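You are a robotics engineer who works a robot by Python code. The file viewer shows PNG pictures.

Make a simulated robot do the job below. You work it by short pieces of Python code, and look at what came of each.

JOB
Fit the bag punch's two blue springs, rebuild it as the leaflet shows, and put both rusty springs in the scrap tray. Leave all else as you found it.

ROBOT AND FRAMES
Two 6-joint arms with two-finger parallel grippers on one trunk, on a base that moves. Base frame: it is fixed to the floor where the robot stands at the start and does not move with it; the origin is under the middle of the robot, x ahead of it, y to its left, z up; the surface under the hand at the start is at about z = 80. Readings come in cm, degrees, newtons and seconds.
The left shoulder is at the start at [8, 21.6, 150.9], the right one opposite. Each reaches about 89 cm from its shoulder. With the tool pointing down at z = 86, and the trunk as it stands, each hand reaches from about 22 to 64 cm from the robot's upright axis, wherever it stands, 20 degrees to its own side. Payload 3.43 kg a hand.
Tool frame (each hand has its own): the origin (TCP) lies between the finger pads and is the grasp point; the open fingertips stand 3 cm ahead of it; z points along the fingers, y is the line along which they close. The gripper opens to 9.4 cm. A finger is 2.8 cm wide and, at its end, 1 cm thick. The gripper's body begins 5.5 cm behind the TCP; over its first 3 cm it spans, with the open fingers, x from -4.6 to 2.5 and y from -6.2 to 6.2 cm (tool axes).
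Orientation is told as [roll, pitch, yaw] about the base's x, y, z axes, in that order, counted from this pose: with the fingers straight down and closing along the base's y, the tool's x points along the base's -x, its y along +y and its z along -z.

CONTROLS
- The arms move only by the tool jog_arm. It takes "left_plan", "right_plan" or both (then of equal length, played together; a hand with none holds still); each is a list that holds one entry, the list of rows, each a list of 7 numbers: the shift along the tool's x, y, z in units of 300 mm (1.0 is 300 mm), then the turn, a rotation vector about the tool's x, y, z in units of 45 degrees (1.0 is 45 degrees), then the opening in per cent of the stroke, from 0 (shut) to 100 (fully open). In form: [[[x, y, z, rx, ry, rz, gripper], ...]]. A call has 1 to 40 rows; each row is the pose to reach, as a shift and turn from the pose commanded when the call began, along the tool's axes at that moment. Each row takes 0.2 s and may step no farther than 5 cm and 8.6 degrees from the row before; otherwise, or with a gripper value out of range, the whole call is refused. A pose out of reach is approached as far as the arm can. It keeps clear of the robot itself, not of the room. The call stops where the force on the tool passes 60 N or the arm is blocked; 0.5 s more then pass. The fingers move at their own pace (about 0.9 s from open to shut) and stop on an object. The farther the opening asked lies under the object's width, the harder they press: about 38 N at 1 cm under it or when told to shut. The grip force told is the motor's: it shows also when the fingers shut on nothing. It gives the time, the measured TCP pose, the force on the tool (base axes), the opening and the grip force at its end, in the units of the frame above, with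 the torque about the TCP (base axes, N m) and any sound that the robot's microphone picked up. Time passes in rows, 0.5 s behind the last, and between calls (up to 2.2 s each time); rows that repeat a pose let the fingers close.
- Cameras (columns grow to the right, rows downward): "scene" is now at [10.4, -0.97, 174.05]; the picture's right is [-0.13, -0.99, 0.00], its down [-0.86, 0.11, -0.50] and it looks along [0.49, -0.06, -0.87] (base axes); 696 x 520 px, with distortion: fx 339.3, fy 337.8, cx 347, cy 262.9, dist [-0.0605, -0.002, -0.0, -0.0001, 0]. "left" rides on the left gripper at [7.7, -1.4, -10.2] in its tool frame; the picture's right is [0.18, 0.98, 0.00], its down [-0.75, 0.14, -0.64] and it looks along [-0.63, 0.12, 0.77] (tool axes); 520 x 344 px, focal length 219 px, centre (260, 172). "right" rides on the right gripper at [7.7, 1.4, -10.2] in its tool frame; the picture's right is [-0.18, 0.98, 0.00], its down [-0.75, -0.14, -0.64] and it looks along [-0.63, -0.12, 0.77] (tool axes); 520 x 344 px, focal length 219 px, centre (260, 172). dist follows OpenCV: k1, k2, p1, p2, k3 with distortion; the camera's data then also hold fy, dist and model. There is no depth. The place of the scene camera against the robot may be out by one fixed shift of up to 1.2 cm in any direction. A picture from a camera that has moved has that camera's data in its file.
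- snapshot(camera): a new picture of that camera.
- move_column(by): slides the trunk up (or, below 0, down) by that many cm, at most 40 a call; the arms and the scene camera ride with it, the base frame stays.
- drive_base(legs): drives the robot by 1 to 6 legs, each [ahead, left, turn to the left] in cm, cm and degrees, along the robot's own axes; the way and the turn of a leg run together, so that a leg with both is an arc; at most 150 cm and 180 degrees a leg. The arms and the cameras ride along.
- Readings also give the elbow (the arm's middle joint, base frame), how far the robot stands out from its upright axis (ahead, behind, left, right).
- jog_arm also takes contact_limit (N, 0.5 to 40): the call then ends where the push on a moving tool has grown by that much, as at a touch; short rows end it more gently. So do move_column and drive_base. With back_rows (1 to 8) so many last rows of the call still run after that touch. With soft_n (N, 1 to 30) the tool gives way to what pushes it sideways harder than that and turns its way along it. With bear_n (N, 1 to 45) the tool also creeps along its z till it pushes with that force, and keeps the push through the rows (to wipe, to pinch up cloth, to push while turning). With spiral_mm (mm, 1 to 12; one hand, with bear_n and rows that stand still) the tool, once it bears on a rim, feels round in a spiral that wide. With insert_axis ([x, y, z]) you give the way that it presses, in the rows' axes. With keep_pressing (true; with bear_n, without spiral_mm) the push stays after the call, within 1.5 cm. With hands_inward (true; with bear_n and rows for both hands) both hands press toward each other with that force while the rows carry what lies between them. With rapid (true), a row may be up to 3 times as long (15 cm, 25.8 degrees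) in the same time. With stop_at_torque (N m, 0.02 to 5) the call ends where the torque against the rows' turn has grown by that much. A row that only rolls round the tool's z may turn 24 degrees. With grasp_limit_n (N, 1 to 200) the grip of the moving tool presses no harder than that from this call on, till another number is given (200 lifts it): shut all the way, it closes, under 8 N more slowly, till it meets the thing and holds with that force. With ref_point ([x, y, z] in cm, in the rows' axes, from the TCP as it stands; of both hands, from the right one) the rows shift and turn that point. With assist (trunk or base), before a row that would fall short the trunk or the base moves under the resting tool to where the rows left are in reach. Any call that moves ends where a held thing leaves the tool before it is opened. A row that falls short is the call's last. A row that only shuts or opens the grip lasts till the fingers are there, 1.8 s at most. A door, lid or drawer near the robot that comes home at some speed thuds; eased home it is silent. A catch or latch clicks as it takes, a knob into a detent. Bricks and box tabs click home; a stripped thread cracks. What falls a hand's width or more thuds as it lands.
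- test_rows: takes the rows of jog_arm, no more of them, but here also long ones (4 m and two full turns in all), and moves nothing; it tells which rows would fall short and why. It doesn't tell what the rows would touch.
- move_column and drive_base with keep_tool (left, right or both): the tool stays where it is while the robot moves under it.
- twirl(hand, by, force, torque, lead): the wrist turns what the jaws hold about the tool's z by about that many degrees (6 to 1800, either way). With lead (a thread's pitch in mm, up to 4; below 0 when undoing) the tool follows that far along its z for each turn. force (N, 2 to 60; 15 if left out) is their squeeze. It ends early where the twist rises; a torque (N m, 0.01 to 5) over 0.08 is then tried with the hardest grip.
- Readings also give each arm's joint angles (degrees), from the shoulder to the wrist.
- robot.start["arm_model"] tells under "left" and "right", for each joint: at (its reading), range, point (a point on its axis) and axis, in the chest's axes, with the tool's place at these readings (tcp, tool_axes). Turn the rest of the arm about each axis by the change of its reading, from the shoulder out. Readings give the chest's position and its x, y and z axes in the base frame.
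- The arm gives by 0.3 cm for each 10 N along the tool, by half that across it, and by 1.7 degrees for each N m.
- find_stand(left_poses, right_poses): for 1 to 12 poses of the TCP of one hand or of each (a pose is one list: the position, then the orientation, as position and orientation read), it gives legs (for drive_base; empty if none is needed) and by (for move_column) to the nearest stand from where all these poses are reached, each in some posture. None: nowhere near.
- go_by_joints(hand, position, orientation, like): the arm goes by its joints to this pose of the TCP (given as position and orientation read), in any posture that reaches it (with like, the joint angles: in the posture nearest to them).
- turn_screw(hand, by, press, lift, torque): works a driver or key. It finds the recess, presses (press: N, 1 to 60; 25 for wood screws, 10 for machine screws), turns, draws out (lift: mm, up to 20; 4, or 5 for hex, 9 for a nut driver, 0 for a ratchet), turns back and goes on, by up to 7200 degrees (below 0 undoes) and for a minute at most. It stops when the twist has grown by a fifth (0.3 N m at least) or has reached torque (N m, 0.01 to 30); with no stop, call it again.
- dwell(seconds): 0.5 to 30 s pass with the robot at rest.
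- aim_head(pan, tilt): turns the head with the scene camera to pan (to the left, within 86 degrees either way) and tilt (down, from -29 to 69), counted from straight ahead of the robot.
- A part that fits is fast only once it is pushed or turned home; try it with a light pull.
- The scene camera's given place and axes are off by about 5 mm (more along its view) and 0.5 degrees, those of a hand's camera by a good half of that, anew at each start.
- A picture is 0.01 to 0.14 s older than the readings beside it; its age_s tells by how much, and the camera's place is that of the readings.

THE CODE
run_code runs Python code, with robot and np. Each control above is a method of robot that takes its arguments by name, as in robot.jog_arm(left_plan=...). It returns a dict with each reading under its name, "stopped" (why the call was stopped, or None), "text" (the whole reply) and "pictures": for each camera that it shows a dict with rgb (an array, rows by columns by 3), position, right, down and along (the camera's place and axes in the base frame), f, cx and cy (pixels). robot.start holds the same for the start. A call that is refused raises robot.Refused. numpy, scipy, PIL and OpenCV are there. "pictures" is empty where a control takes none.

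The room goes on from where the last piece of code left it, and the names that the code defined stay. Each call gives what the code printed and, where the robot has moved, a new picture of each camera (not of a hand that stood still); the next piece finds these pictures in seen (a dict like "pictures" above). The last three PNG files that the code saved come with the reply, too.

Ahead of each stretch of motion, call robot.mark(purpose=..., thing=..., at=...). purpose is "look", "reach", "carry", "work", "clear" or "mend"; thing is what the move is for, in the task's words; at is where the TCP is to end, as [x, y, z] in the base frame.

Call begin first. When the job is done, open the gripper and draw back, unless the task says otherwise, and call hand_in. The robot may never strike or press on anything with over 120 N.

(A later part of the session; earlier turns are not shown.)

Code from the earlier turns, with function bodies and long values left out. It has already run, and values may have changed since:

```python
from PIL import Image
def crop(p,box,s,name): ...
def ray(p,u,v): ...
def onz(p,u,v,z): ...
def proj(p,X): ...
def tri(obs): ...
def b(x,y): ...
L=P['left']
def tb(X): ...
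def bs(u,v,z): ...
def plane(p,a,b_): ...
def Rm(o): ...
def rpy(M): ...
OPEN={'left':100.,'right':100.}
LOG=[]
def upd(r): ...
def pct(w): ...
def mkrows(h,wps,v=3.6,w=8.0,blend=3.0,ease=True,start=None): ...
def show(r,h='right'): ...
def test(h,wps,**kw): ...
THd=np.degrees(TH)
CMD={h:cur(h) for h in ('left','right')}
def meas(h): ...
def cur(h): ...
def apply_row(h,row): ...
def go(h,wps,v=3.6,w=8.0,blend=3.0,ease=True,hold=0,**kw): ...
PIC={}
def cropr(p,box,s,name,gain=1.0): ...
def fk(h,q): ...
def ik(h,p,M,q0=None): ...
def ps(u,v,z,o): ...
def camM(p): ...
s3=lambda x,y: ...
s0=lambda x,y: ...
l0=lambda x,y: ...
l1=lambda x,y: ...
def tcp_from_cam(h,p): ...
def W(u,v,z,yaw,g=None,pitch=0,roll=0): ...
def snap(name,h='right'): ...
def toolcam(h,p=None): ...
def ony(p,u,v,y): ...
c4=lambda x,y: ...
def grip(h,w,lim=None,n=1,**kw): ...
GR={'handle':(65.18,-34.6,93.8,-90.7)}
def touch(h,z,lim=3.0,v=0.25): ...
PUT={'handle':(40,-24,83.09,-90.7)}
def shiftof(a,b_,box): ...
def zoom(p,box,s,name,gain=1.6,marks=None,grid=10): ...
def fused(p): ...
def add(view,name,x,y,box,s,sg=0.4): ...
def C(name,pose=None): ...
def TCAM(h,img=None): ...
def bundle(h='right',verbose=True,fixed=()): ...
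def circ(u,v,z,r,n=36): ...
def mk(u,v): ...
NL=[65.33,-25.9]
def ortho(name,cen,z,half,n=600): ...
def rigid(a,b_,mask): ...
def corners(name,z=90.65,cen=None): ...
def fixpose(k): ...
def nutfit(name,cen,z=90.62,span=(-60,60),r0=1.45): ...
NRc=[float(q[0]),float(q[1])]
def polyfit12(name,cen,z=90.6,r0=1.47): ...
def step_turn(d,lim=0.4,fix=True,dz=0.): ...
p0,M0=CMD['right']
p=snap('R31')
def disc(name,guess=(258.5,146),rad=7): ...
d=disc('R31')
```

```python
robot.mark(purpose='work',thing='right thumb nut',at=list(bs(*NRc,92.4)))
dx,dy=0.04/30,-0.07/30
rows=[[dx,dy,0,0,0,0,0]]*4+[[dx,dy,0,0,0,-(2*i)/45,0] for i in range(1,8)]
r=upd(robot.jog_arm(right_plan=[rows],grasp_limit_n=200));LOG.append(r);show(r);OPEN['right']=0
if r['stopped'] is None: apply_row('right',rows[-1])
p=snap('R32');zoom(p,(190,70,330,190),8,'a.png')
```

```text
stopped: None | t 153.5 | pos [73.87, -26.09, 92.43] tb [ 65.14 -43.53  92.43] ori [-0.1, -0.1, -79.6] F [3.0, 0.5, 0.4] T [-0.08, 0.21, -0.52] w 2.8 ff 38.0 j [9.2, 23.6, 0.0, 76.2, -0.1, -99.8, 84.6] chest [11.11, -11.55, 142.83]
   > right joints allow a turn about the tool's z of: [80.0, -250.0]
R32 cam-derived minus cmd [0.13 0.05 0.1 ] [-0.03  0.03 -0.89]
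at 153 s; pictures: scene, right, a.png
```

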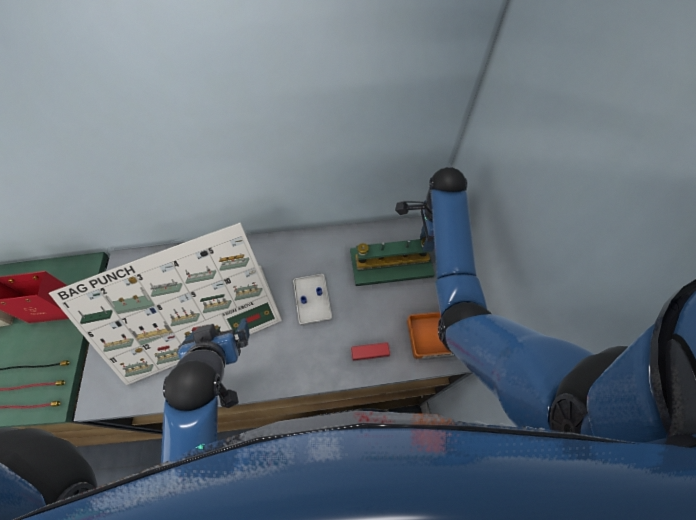

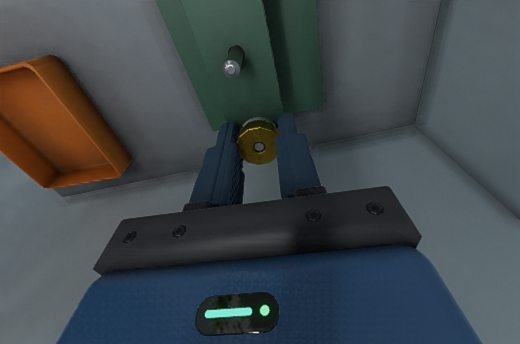

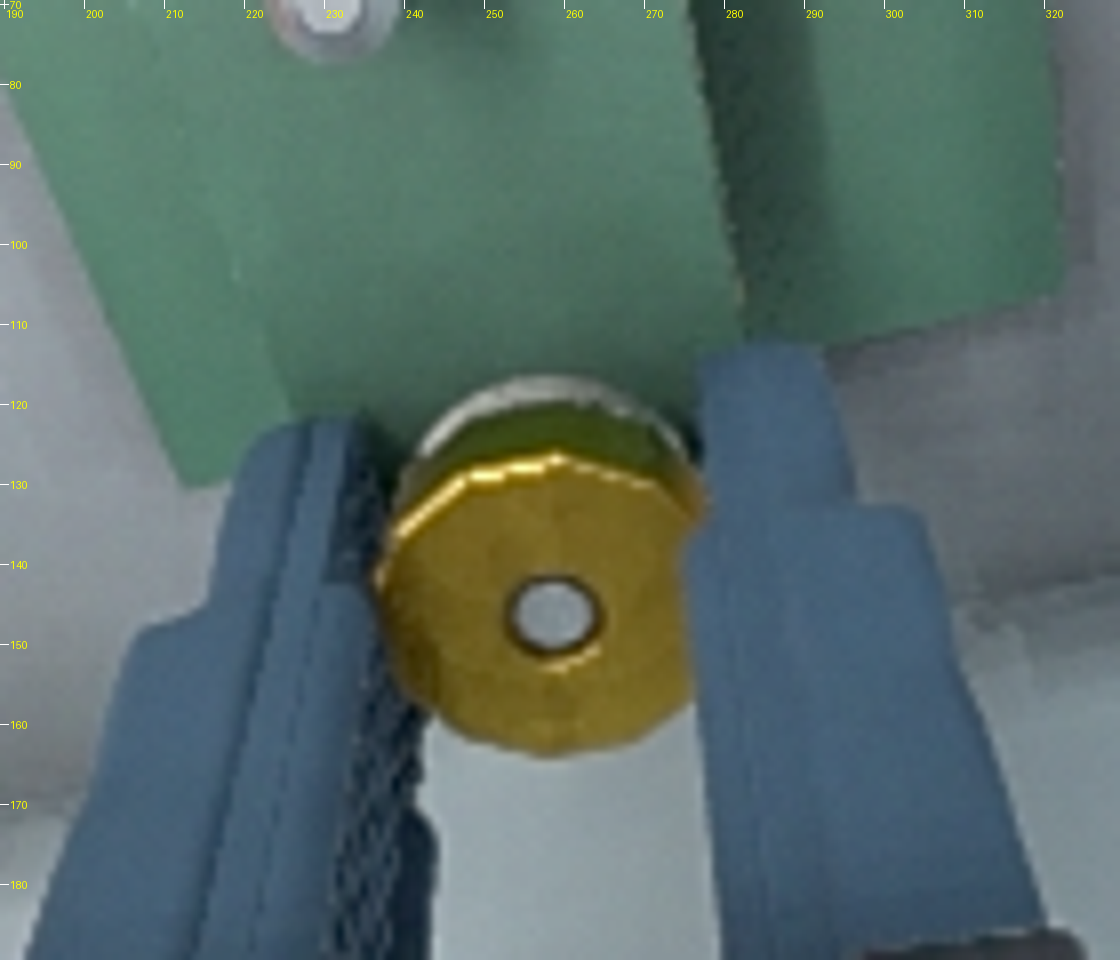

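```python
TOT=102
for i in range(3):
    r=step_turn(20,lim=0.6);TOT+=20
    p=snap('R33%d'%i);zoom(p,(190,70,330,190),6,'abc'[i]+'.png');print('TOT',TOT)
    if r['stopped'] or abs(r['right_torque'][2])>0.62: break
```

```text
stopped: None | t 155.2 | pos [73.87, -26.09, 92.43] tb [ 65.14 -43.53  92.43] ori [0.0, -0.2, -58.8] F [0.7, -0.2, 0.3] T [0.17, -0.01, -0.31] w 2.8 ff 38.2 j [9.2, 23.7, 0.0, 76.1, -0.1, -99.8, 63.9] chest [11.13, -11.51, 142.86]
   > right joints allow a turn about the tool's z of: [100.0, -230.0]
R330 cam-derived minus cmd [-0.03  0.05 -0.04] [ 0.    0.01 -0.12]
TOT 122
stopped: None | t 156.8 | pos [73.87, -26.09, 92.43] tb [ 65.14 -43.53  92.43] ori [0.0, 0.0, -38.8] F [-0.4, 0.8, 1.5] T [-0.11, 0.0, -0.2] w 2.8 ff 37.9 j [9.2, 23.7, 0.0, 76.1, 0.0, -99.8, 43.9] chest [11.13, -11.51, 142.86]
   > right joints allow a turn about the tool's z of: [120.0, -210.0]
R331 cam-derived minus cmd [-0.1   0.12 -0.02] [-0.01  0.13 -0.14]
TOT 142
stopped: None | t 158.4 | pos [73.87, -26.09, 92.44] tb [ 65.14 -43.53  92.44] ori [0.0, -0.1, -18.6] F [0.3, -0.4, 1.1] T [0.05, -0.01, -0.12] w 2.8 ff 37.7 j [9.2, 23.7, 0.0, 76.1, 0.0, -99.8, 23.8] chest [11.13, -11.51, 142.86]
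   > right joints allow a turn about the tool's z of: [140.0, -190.0]
R332 cam-derived minus cmd [-0.04  0.11 -0.03] [-0.09  0.02 -0.07]
TOT 162
at 158 s; pictures: scene, right, a.png, b.png, c.png
```

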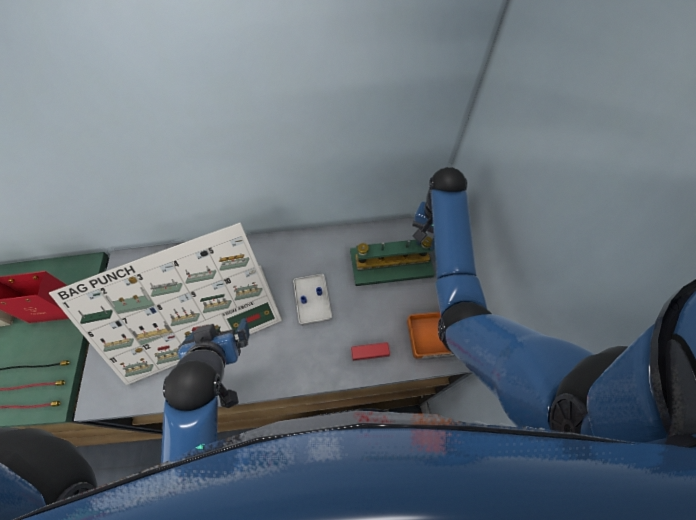

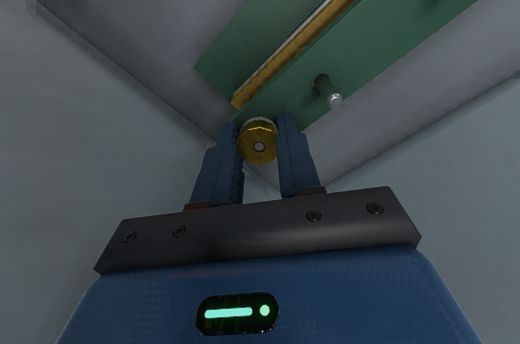

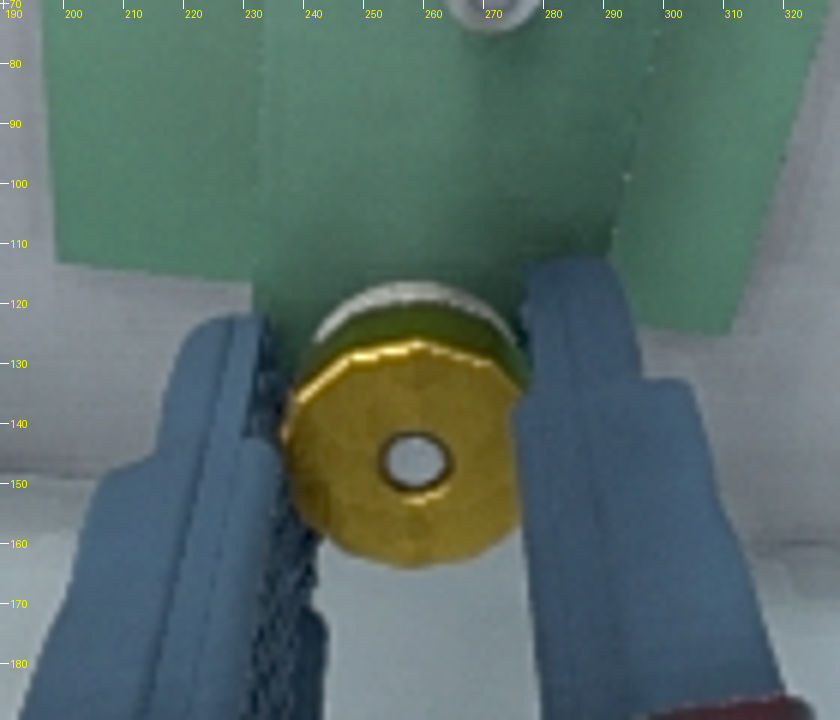

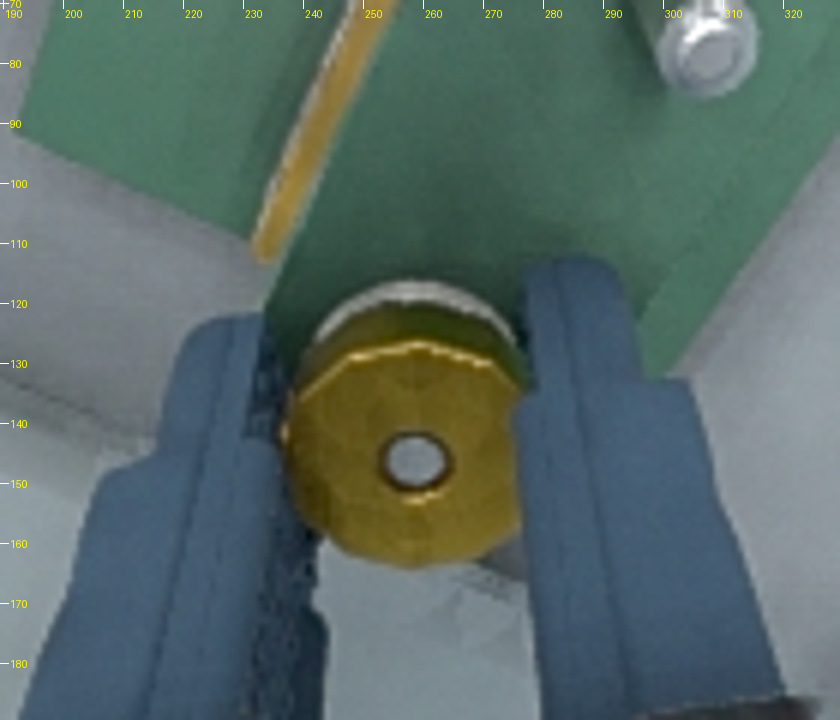

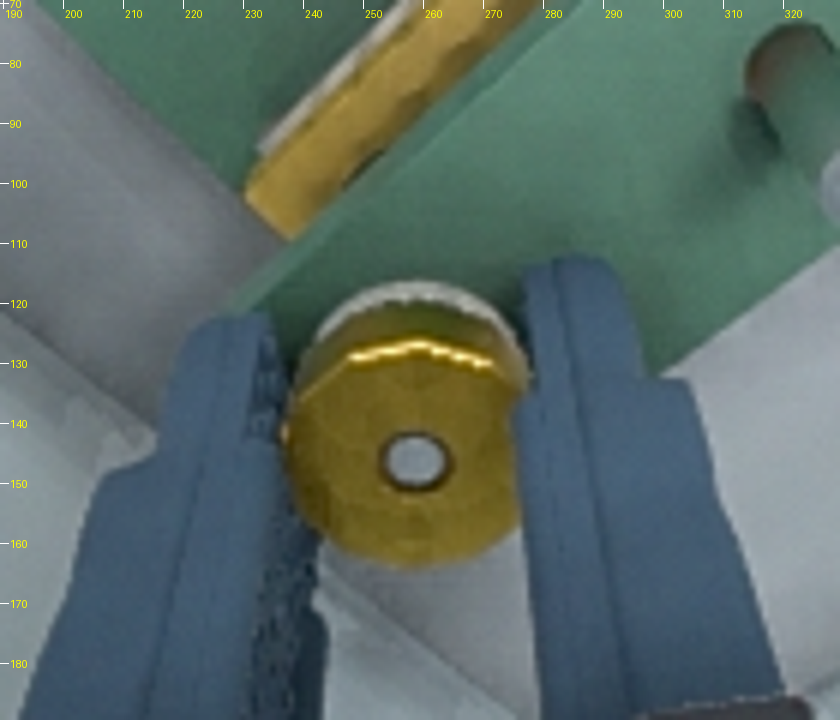

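```python
for i in range(2):
    r=step_turn(30,lim=0.5);TOT+=30
    p=snap('R34%d'%i);zoom(p,(190,70,330,190),6,'abc'[i]+'.png');print('TOT',TOT,disc('R34%d'%i))
    if r['stopped'] or abs(r['right_torque'][2])>0.45: break
```

```text
stopped: None | t 160.6 | pos [73.87, -26.09, 92.45] tb [ 65.14 -43.53  92.45] ori [0.0, 0.0, 11.4] F [-0.6, -0.6, 0.1] T [0.04, -0.04, -0.04] w 2.8 ff 37.8 j [9.2, 23.7, 0.0, 76.2, 0.0, -99.8, -6.3] chest [11.13, -11.51, 142.86]
   > right joints allow a turn about the tool's z of: [170.0, -160.0]
R340 cam-derived minus cmd [-0.17  0.07 -0.05] [0.08 0.05 0.11]
TOT 192 (np.float64(258.74049554727645), np.float64(146.07836239491434))
stopped: None | t 162.8 | pos [73.87, -26.09, 92.46] tb [ 65.14 -43.53  92.46] ori [-0.1, 0.1, 41.4] F [-1.0, 0.1, -0.2] T [-0.01, -0.02, -0.02] w 2.8 ff 37.9 j [9.2, 23.7, 0.0, 76.2, 0.0, -99.8, -36.4] chest [11.13, -11.51, 142.86]
   > right joints allow a turn about the tool's z of: [200.0, -130.0]
R341 cam-derived minus cmd [-0.09  0.09  0.08] [0.01 0.05 0.12]
TOT 222 (np.float64(258.73751951723847), np.float64(146.03896414454712))
at 163 s; pictures: scene, right, a.png, b.png
```

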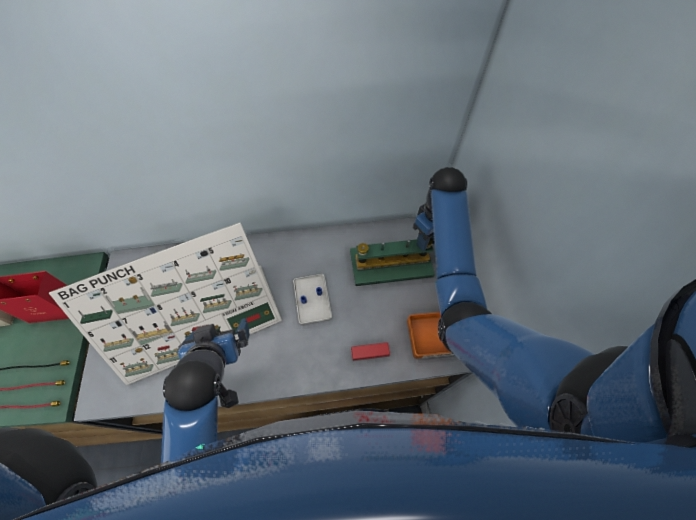

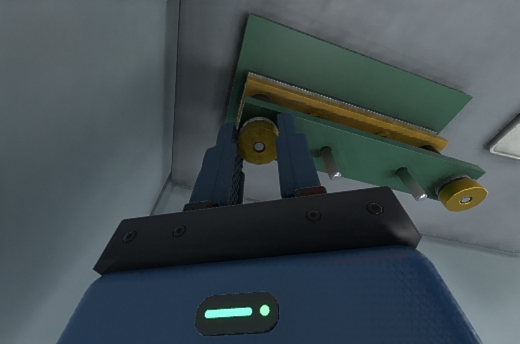

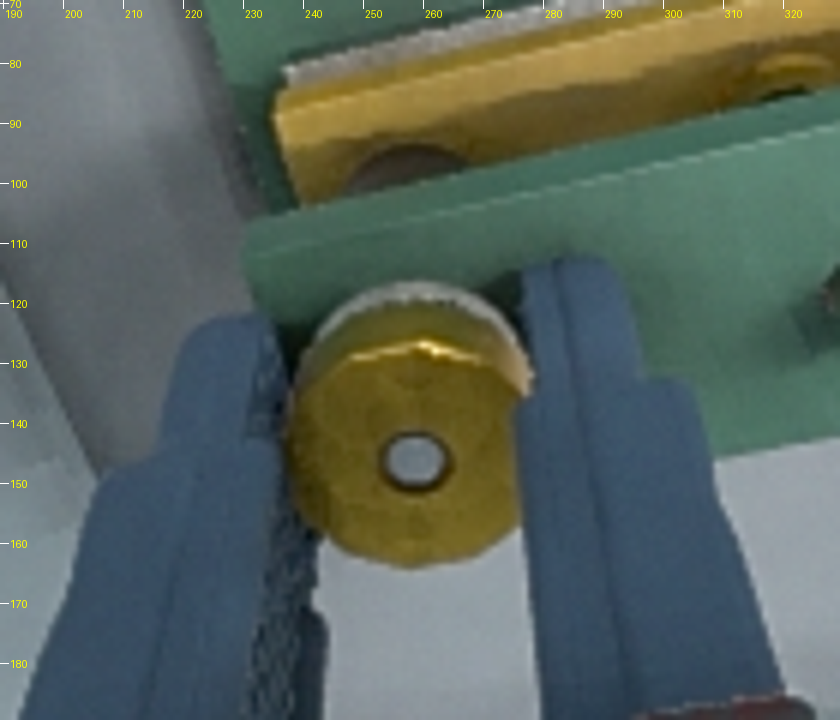

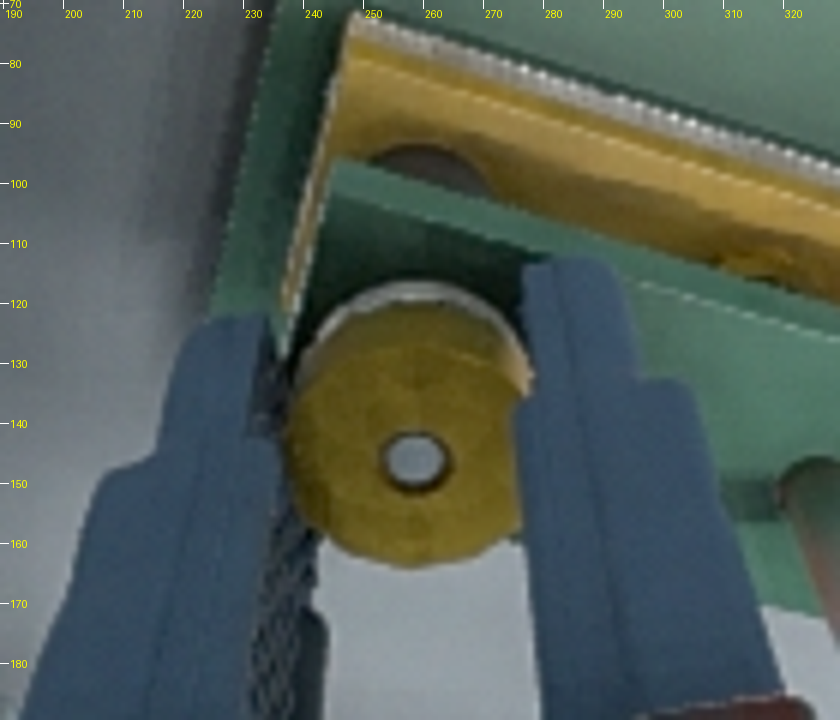

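```python
rows=[[0,0,-0.1*i/30,0,0,0,0] for i in range(1,7)]
r=upd(robot.jog_arm(right_plan=[rows],contact_limit=3));LOG.append(r);show(r)
if r['stopped'] is None: apply_row('right',rows[-1])
p=snap('R35');zoom(p,(190,70,330,190),8,'a.png');print(disc('R35'))
```

```text
stopped: stopped in row 3 (right hand): the force on the tool changed by as much as was asked; the commanded pose now lies on the row's line, as far along as the tool got | t 163.9 | pos [73.87, -26.09, 92.46] tb [ 65.14 -43.53  92.46] ori [-0.1, 0.1, 41.4] F [-1.6, -0.8, 1.6] T [0.07, -0.01, -0.02] w 2.8 ff 37.8 j [9.2, 23.7, 0.0, 76.2, 0.0, -99.8, -36.3] chest [11.14, -11.51, 142.87]
   > right joints allow a turn about the tool's z of: [200.0, -130.0]
   > stopped in row 3 (right hand): the force on the tool changed by as much as was asked; the commanded pose now lies on the row's line, as far along as the tool got
R35 cam-derived minus cmd [-0.08  0.09  0.08] [-0.01  0.06  0.08]
(np.float64(258.7689054548061), np.float64(146.02764437435786))
at 164 s; pictures: scene, a.png
```

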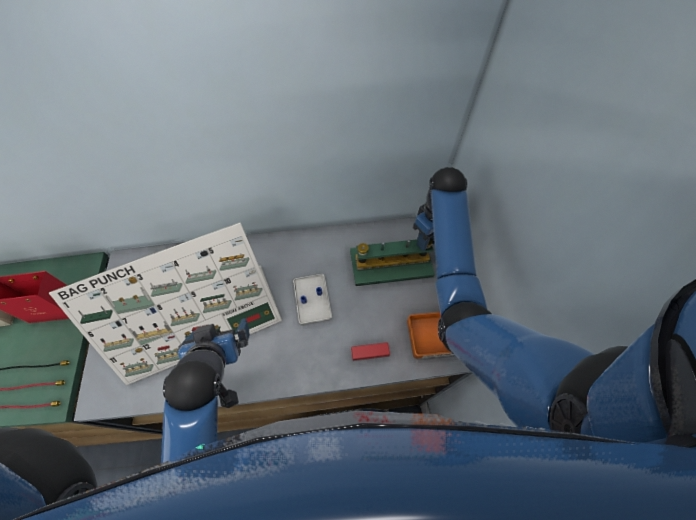

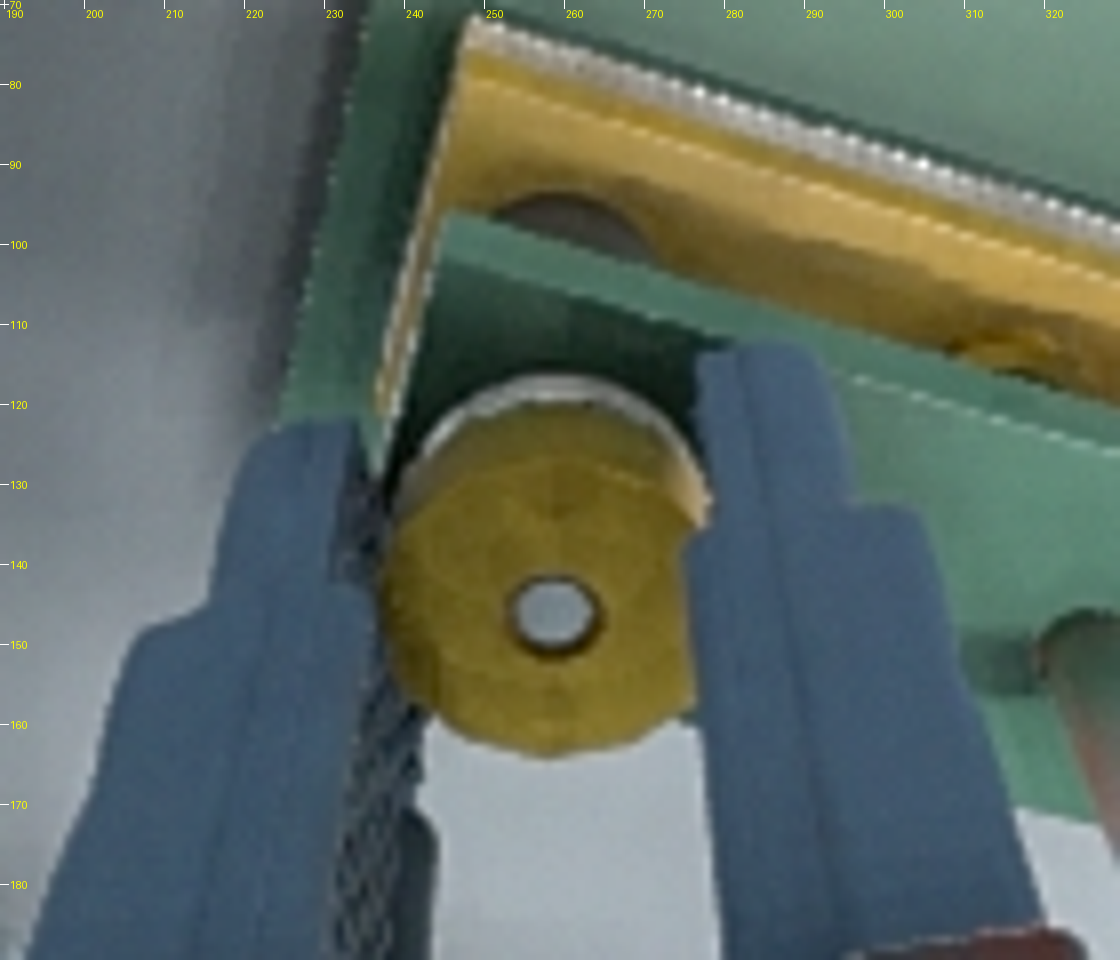

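```python
def jog(h,rows,quiet=True,**kw):
    rows=[[float(a) for a in q] for q in rows]
    r=upd(robot.jog_arm(**{h+'_plan':[rows]},**kw));LOG.append(r);OPEN[h]=rows[-1][6]
    if r['stopped'] is None: apply_row(h,rows[-1])
    if not quiet or r['stopped']: show(r,h)
    return r
def rollrows(deg,g,step,base=(0,0,0)):
    n=int(np.ceil(abs(deg)/step+0.8));sp=np.ones(n);sp[0]=0.6;sp[-1]=0.6
    while abs(deg)/sp.sum()>step: sp=np.insert(sp,1,1.)
    return [[*base,0,0,-deg*f/45,g] for f in np.cumsum(sp)/sp.sum()]   # deg > 0: anticlockwise from above
def stroke(deg,rise,back=None,gw=2.0,step=16,lim=0.4,shift=(0,0)):
    """open, swing back, grip, turn by deg (anticlockwise > 0)"""
    M=CMD['right'][1];b3=tuple(M.T@np.array([shift[0],shift[1],rise])/30);g=pct(3.9);back=deg if back is None else back
    jog('right',[[0,0,0,0,0,0,g],[*b3,0,0,0,g]]+rollrows(-back,g,23.5,b3))
    r=jog('right',[[0,0,0,0,0,0,pct(gw)]]+rollrows(deg,pct(gw),step),stop_at_torque=lim)
    print('t',r['time_s'],'z',r['right_position'][2],'cmd z',CMD['right'][0][2].round(2),'yaw',round(r['right_orientation'][2]-THd,1),'F',r['right_ft_force'],'T',r['right_torque'],'w',r['right_grip_width'],'ff',r['right_finger_force'],[l for l in r['text'].split('\n') if 'ound' in l])
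    return r
robot.mark(purpose='work',thing='right thumb nut',at=list(bs(*NRc,92.7)))
for i in range(2):
    r=stroke(180,0.055);TOT+=180
    p=snap('R36%d'%i);zoom(p,(220,100,300,175),10,'abc'[i]+'.png');print('TOT',TOT,disc('R36%d'%i))
    if r['stopped'] or abs(r['right_torque'][2])>0.15: break
```

```text
t 170.7 z 92.57 cmd z 92.48 yaw 27.3 F [-1.8, 0.8, 2.0] T [-0.02, 0.01, -0.01] w 2.72 ff 22.8 []
R360 cam-derived minus cmd [0.03 0.01 0.08] [-0.16  0.    0.37]
TOT 402 (np.float64(258.64453125), np.float64(144.794921875))
t 177.2 z 92.5 cmd z 92.53 yaw 27.3 F [0.3, 0.4, 1.4] T [0.0, -0.01, -0.04] w 2.72 ff 23.2 []
R361 cam-derived minus cmd [ 0.04  0.04 -0.  ] [-0.15  0.11  0.26]
TOT 582 (np.float64(258.39714817546445), np.float64(144.225459206968))
at 177 s; pictures: scene, a.png, b.png
```

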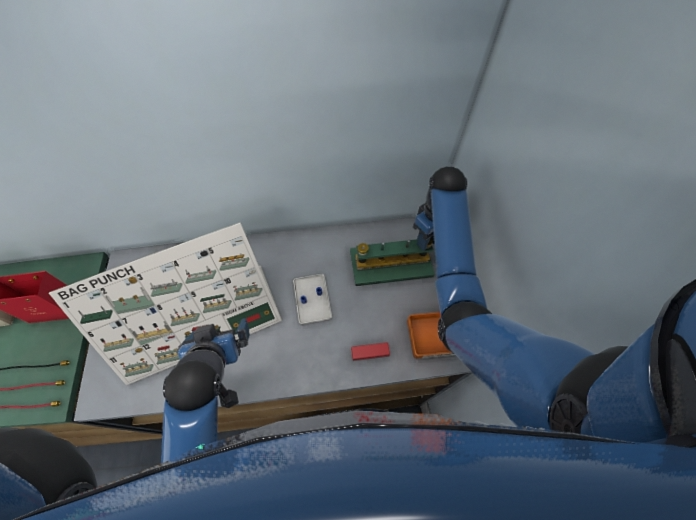

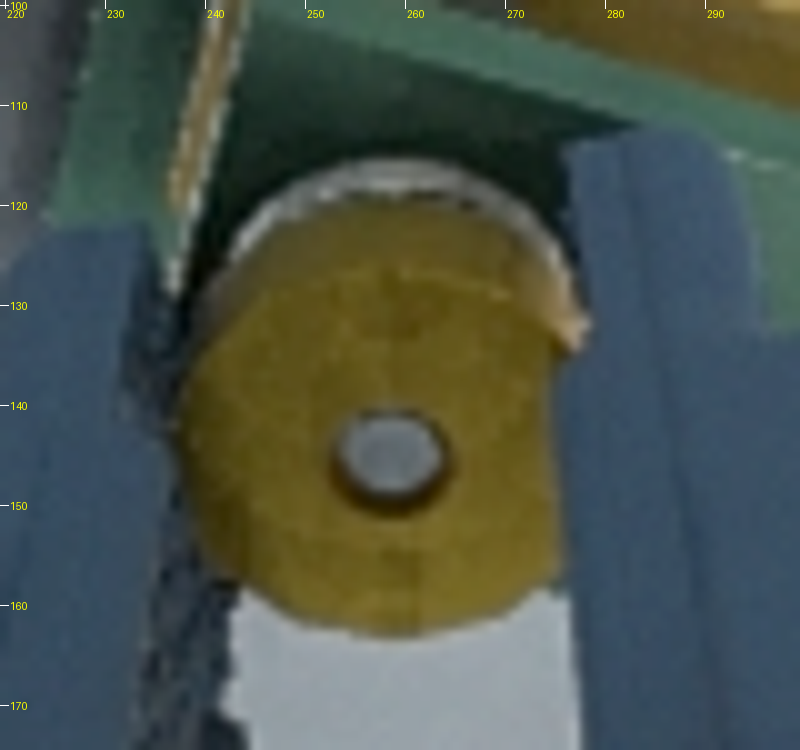

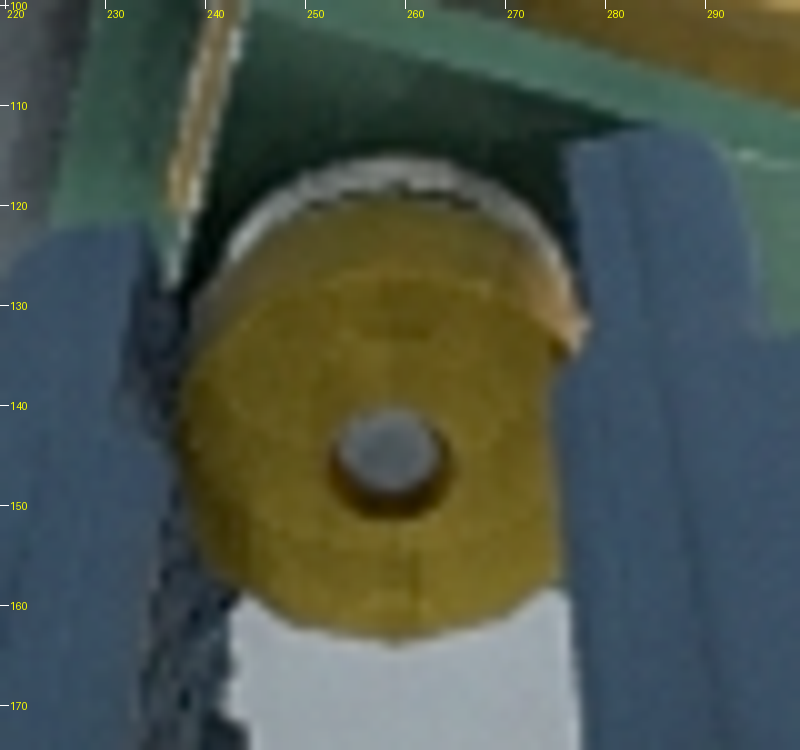

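```python
def faredge(name):
    im=PIC[name]['rgb'].astype(float);col=im[155:175,255:263,2].mean(1);g=np.gradient(col);i=np.argmax(g);w=np.clip(g[max(i-2,0):i+3],0,None)
    return 155+(w*np.arange(max(i-2,0),i+3)[:len(w)]).sum()/w.sum()
print([round(faredge(k),2) for k in('R35','R360','R361')])
strip=[]
for i in range(6):
    r=stroke(180,0.0625);TOT+=180
    k='R37%d'%i;p=snap(k);strip.append(p['rgb'][100:175,220:300]);print('TOT',TOT,round(faredge(k),2))
    if r['stopped'] or abs(r['right_torque'][2])>0.15 or faredge(k)<faredge('R361')-0.9: break
def savestrip(strip,name='a.png',s=5,n=3):
    while len(strip)%n: strip=strip+[strip[0]*0]
    a=np.vstack([np.hstack(strip[i:i+n]) for i in range(0,len(strip),n)]);a=(255*np.clip(a/255.*1.6,0,1)**0.8).astype(np.uint8)
    Image.fromarray(a).resize((a.shape[1]*s,a.shape[0]*s),Image.BICUBIC).save(name)
savestrip(strip)
```

```text
[np.float64(163.96), np.float64(163.1), np.float64(163.52)]
t 183.9 z 92.73 cmd z 92.59 yaw 27.4 F [-0.9, 1.3, 3.3] T [0.0, 0.0, -0.05] w 2.71 ff 22.4 []
R370 cam-derived minus cmd [-0.05  0.02  0.1 ] [-0.01  0.1   0.32]
TOT 762 163.56
t 190.4 z 92.74 cmd z 92.66 yaw 27.5 F [0.3, -0.9, 1.3] T [-0.01, 0.01, -0.05] w 2.75 ff 22.8 []
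R371 cam-derived minus cmd [-0.11  0.03  0.04] [-0.09 -0.02  0.29]
TOT 942 163.96
t 196.8 z 92.71 cmd z 92.72 yaw 27.4 F [-0.5, -0.3, 0.3] T [-0.01, 0.02, -0.05] w 2.71 ff 23.0 []
R372 cam-derived minus cmd [-0.06  0.04  0.01] [-0.11  0.02  0.48]
TOT 1122 163.89
t 203.6 z 92.81 cmd z 92.78 yaw 27.5 F [-0.7, 0.4, 1.2] T [-0.02, 0.01, -0.01] w 2.72 ff 23.1 []
R373 cam-derived minus cmd [-0.01  0.06  0.04] [-0.24 -0.06  0.51]
TOT 1302 163.68
t 210.2 z 93.0 cmd z 92.84 yaw 27.3 F [-0.7, 0.0, 0.9] T [0.02, 0.02, 0.05] w 2.73 ff 22.6 []
R374 cam-derived minus cmd [-0.05 -0.17  0.04] [ 0.02 -0.04  0.2 ]
TOT 1482 164.33
t 216.7 z 92.9 cmd z 92.91 yaw 27.2 F [0.2, 0.7, -0.1] T [0.01, 0.0, 0.02] w 2.72 ff 23.2 []
R375 cam-derived minus cmd [-0.04  0.03  0.05] [0.13 0.21 0.26]
TOT 1662 164.07
at 217 s; pictures: scene, right, a.png
```

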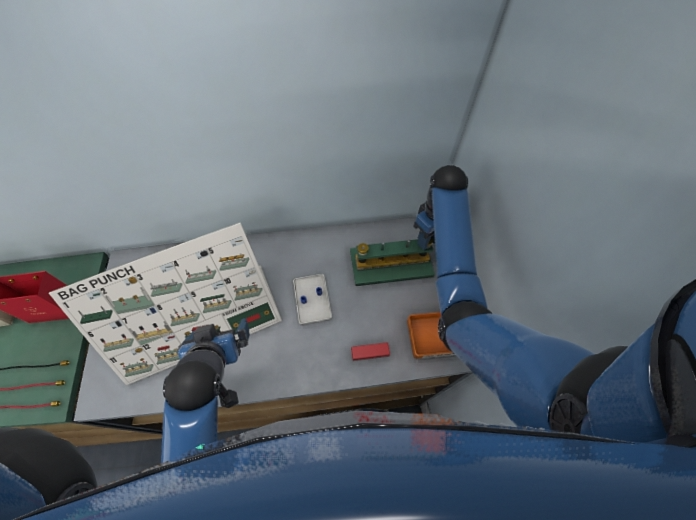

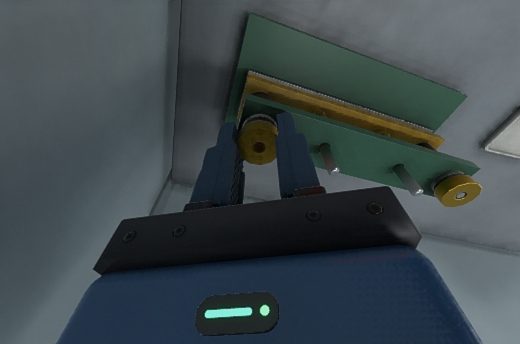

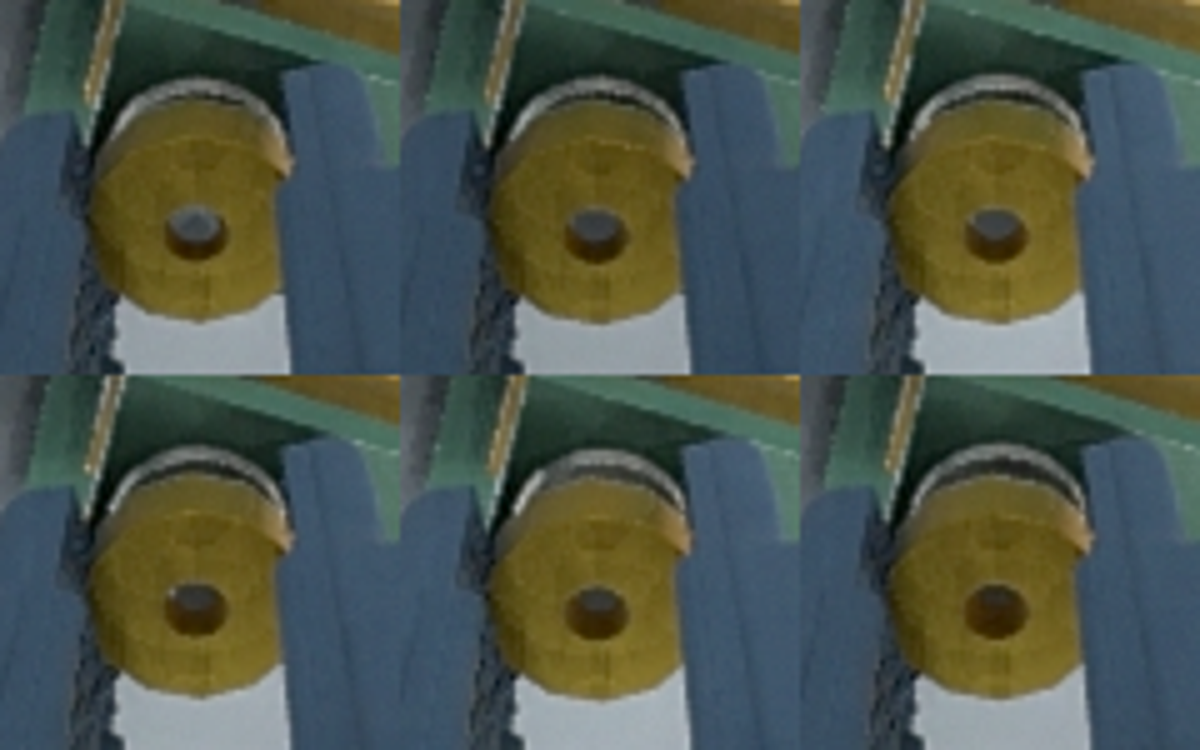

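```python
def pulltest(d=0.45,lim=3):
    g=OPEN['right'];n=int(round(d/0.15));rows=[[0,0,-0.15*i/30,0,0,0,g] for i in range(1,n+1)]
    r=upd(robot.jog_arm(right_plan=[rows],contact_limit=lim));LOG.append(r)
    if r['stopped'] is None: apply_row('right',rows[-1])
    print('pull:',('held' if r['stopped'] else 'FREE'),r['right_position'][2],r['right_ft_force'],r['stopped'] and r['stopped'][:40]);return r
r=pulltest()
p=snap('R38');zoom(p,(220,100,300,175),10,'a.png');print(faredge('R38'))
```

```text
pull: FREE 93.42 [-0.3, -0.3, -0.7] None
R38 cam-derived minus cmd [-0.06 -0.01 -0.05] [0.06 0.13 0.02]
164.0453479280688
at 218 s; pictures: scene, right, a.png
```

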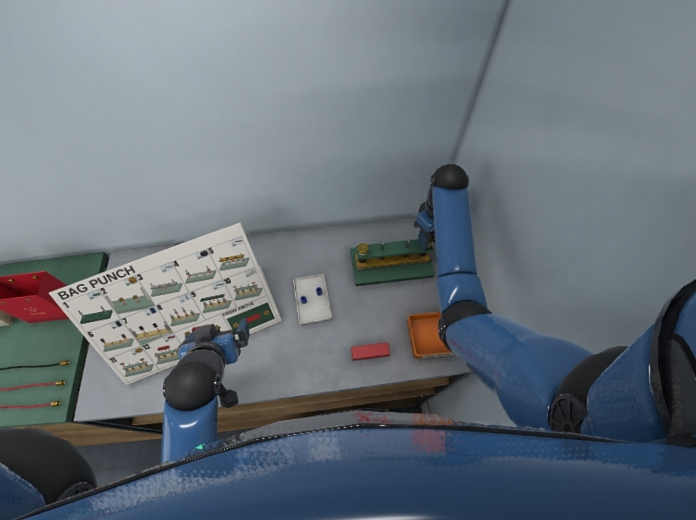

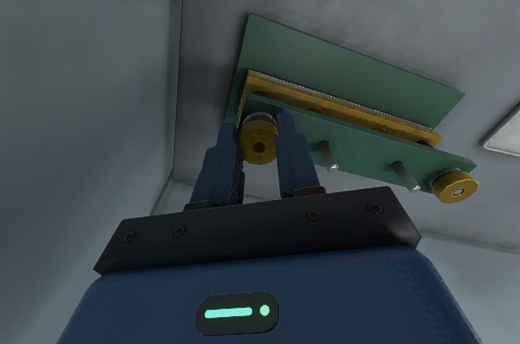

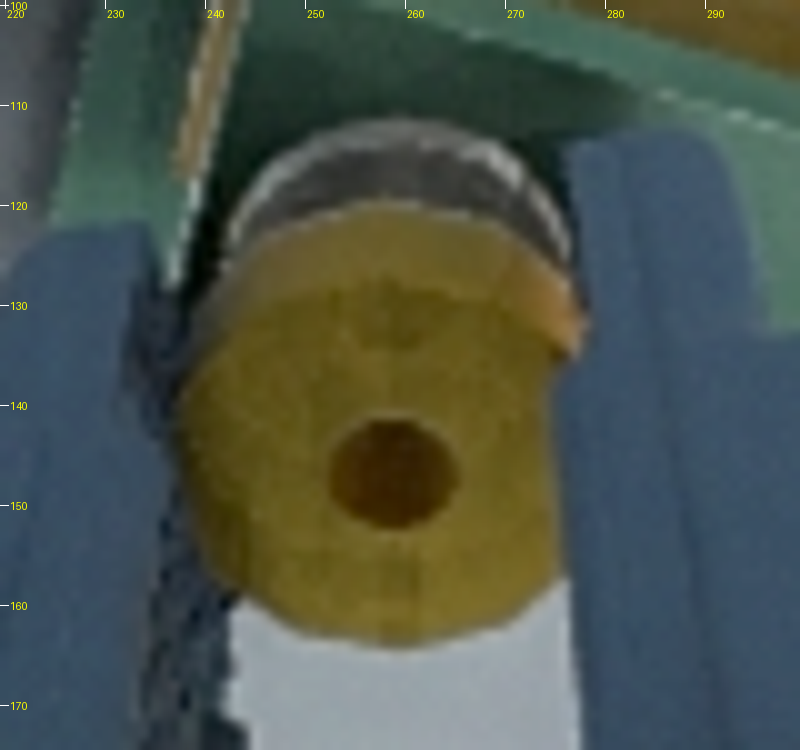

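```python
p0,M0=CMD['right'];q=tb(p0);yw=rpy(M0)[2]-THd;print(q,rpy(M0),yw)
GR['nutR']=(q[0],q[1],92.91,yw)
robot.mark(purpose='carry',thing='right thumb nut',at=list(bs(47.5,-29,83.3)))
r=go('right',[W(q[0],q[1],94.6,yw)],v=0.6,ease=False,contact_limit=5)
if r['stopped'] is None:
    r=go('right',[W(q[0],q[1],96,yw),W(47.5,-29,90,yw),W(47.5,-29,84.0,yw)],blend=2)
    r=touch('right',82.7,lim=2.5,v=0.2)
    p=snap('R39');zoom(p,(190,70,330,190),6,'a.png')
```

```text
[ 65.04 -43.57  93.36] [ 0.   0.  41.3] 26.999999999999954
stopped: None | t 218.7 | pos [73.86, -26.1, 94.56] tb [ 65.12 -43.53  94.56] ori [0.1, 0.0, 41.4] F [0.5, 0.0, -0.5] T [0.0, 0.01, 0.02] w 2.72 ff 22.9 j [9.3, 24.1, 0.0, 79.3, 0.1, -103.5, -36.4] chest [11.16, -11.51, 142.86]
   > right joints allow a turn about the tool's z of: [200.0, -130.0]
   meas-cmd [ 0.07  0.05 -0.04] [0.08 0.07 0.1 ]
stopped: None | t 221.4 | pos [53.28, -16.42, 84.12] tb [ 47.57 -29.07  84.12] ori [0.1, 0.0, 41.4] F [-0.2, 0.2, -0.7] T [0.02, 0.03, -0.02] w 2.72 ff 23.0 j [-11.5, -5.3, 0.0, 98.5, 0.2, -93.2, -15.6] chest [11.11, -11.51, 142.86]
   > right joints allow a turn about the tool's z of: [180.0, -150.0]
   meas-cmd [ 0.09 -0.05  0.12] [0.08 0.07 0.1 ]
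stopped: stopped in row 7 (right hand): the force on the tool changed by as much as was asked; the commanded pose now lies on the row's line, as far along as the tool got | t 223.3 | pos [53.21, -16.43, 83.11] tb [ 47.5  -29.06  83.11] ori [0.1, 0.0, 41.4] F [-0.5, -0.5, 0.2] T [-0.02, -0.02, -0.03] w 2.72 ff 22.8 j [-11.5, -5.1, 0.0, 96.5, 0.2, -91.4, -15.6] chest [11.13, -11.51, 142.86]
   > right joints allow a turn about the tool's z of: [180.0, -150.0]
   > stopped in row 7 (right hand): the force on the tool changed by as much as was asked; the commanded pose now lies on the row's line, as far along as the tool got
   cmd [ 47.5  -29.    83.12] meas-cmd [ 0.02 -0.06 -0.01]
R39 cam-derived minus cmd [-0.14 -0.02 -0.09] [0.09 0.2  0.05]
at 223 s; pictures: scene, right, a.png
```

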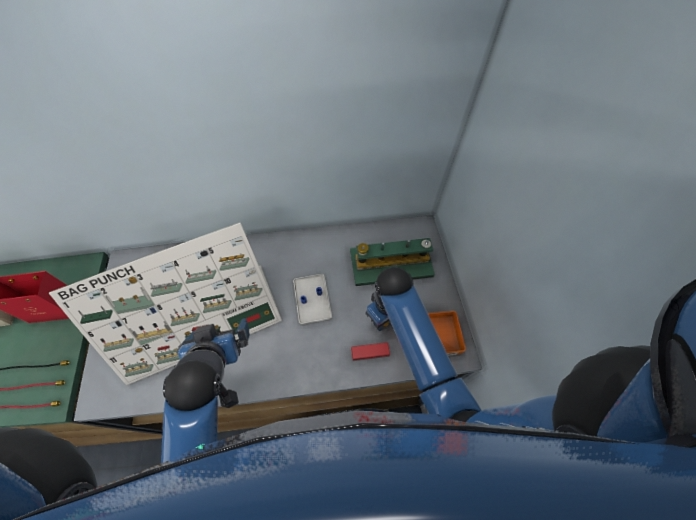

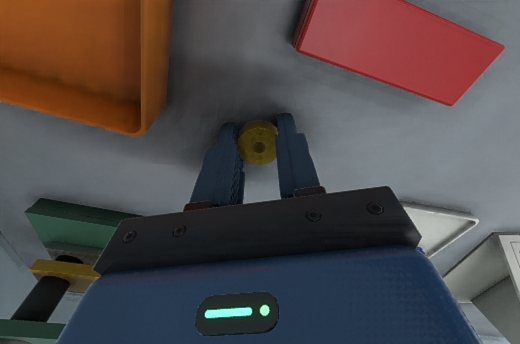

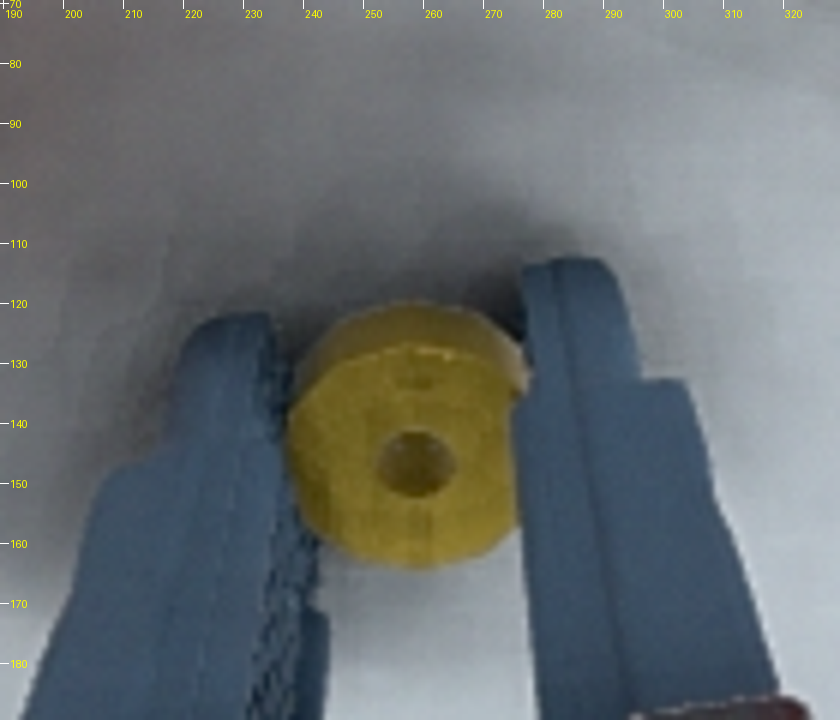

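```python
PUT['nutR']=(47.5,-29,83.12,yw)
robot.mark(purpose='clear',thing='right thumb nut',at=list(bs(47.5,-29,87)))
r=grip('right',3.9)
p=snap('R40');print(faredge('R39'),faredge('R40'));zoom(p,(190,70,330,190),6,'b.png')
NLc=[65.27,-25.93]
robot.mark(purpose='reach',thing='left thumb nut',at=list(bs(*NLc,92.4)))
r=go('right',[W(47.5,-29,87,yw,4.2),W(58,-27,95.6,15),W(*NLc,95.6,8.5),W(*NLc,92.42,8.5,4.0)],blend=1.8,hold=1)
p=snap('R41');zoom(p,(190,70,330,190),8,'a.png');d=disc('R41');print(d,onz(TCAM('right'),*d,1.75),nutfit('R41',NL,span=(-65,65)))
```

```text
stopped: None | t 224.1 | pos [53.21, -16.42, 83.11] tb [ 47.51 -29.05  83.11] ori [0.0, 0.0, 41.4] F [-0.6, 1.0, 0.9] T [-0.02, -0.01, -0.01] w 3.88 ff 0.0 j [-11.6, -5.1, 0.0, 96.5, 0.1, -91.4, -15.6] chest [11.13, -11.5, 142.86]
   > right joints allow a turn about the tool's z of: [180.0, -150.0]
R40 cam-derived minus cmd [-0.15 -0.01 -0.09] [0.08 0.17 0.05]
164.0814814814815 162.32100591715977
stopped: None | t 226.5 | pos [69.67, -9.09, 92.36] tb [ 65.27 -26.02  92.36] ori [-0.2, 0.1, 23.0] F [-0.5, -1.0, -0.3] T [0.0, 0.0, 0.03] w 4.0 ff 0.0 j [-11.1, 24.4, 0.0, 74.7, -0.1, -99.3, 2.3] chest [11.11, -11.53, 142.86]
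   > right joints allow a turn about the tool's z of: [170.0, -170.0]
   meas-cmd [ 0.02 -0.09 -0.06] [-0.22  0.01  0.2 ]
R41 cam-derived minus cmd [-0.24 -0.04 -0.15] [-0.12  0.1   0.23]
(np.float64(258.8913846375584), np.float64(148.51374638549333)) [-0.24 -0.03  1.75] (np.float64(0.03051909969232657), np.float64(24.0))
at 226 s; pictures: scene, right, b.png, a.png
```

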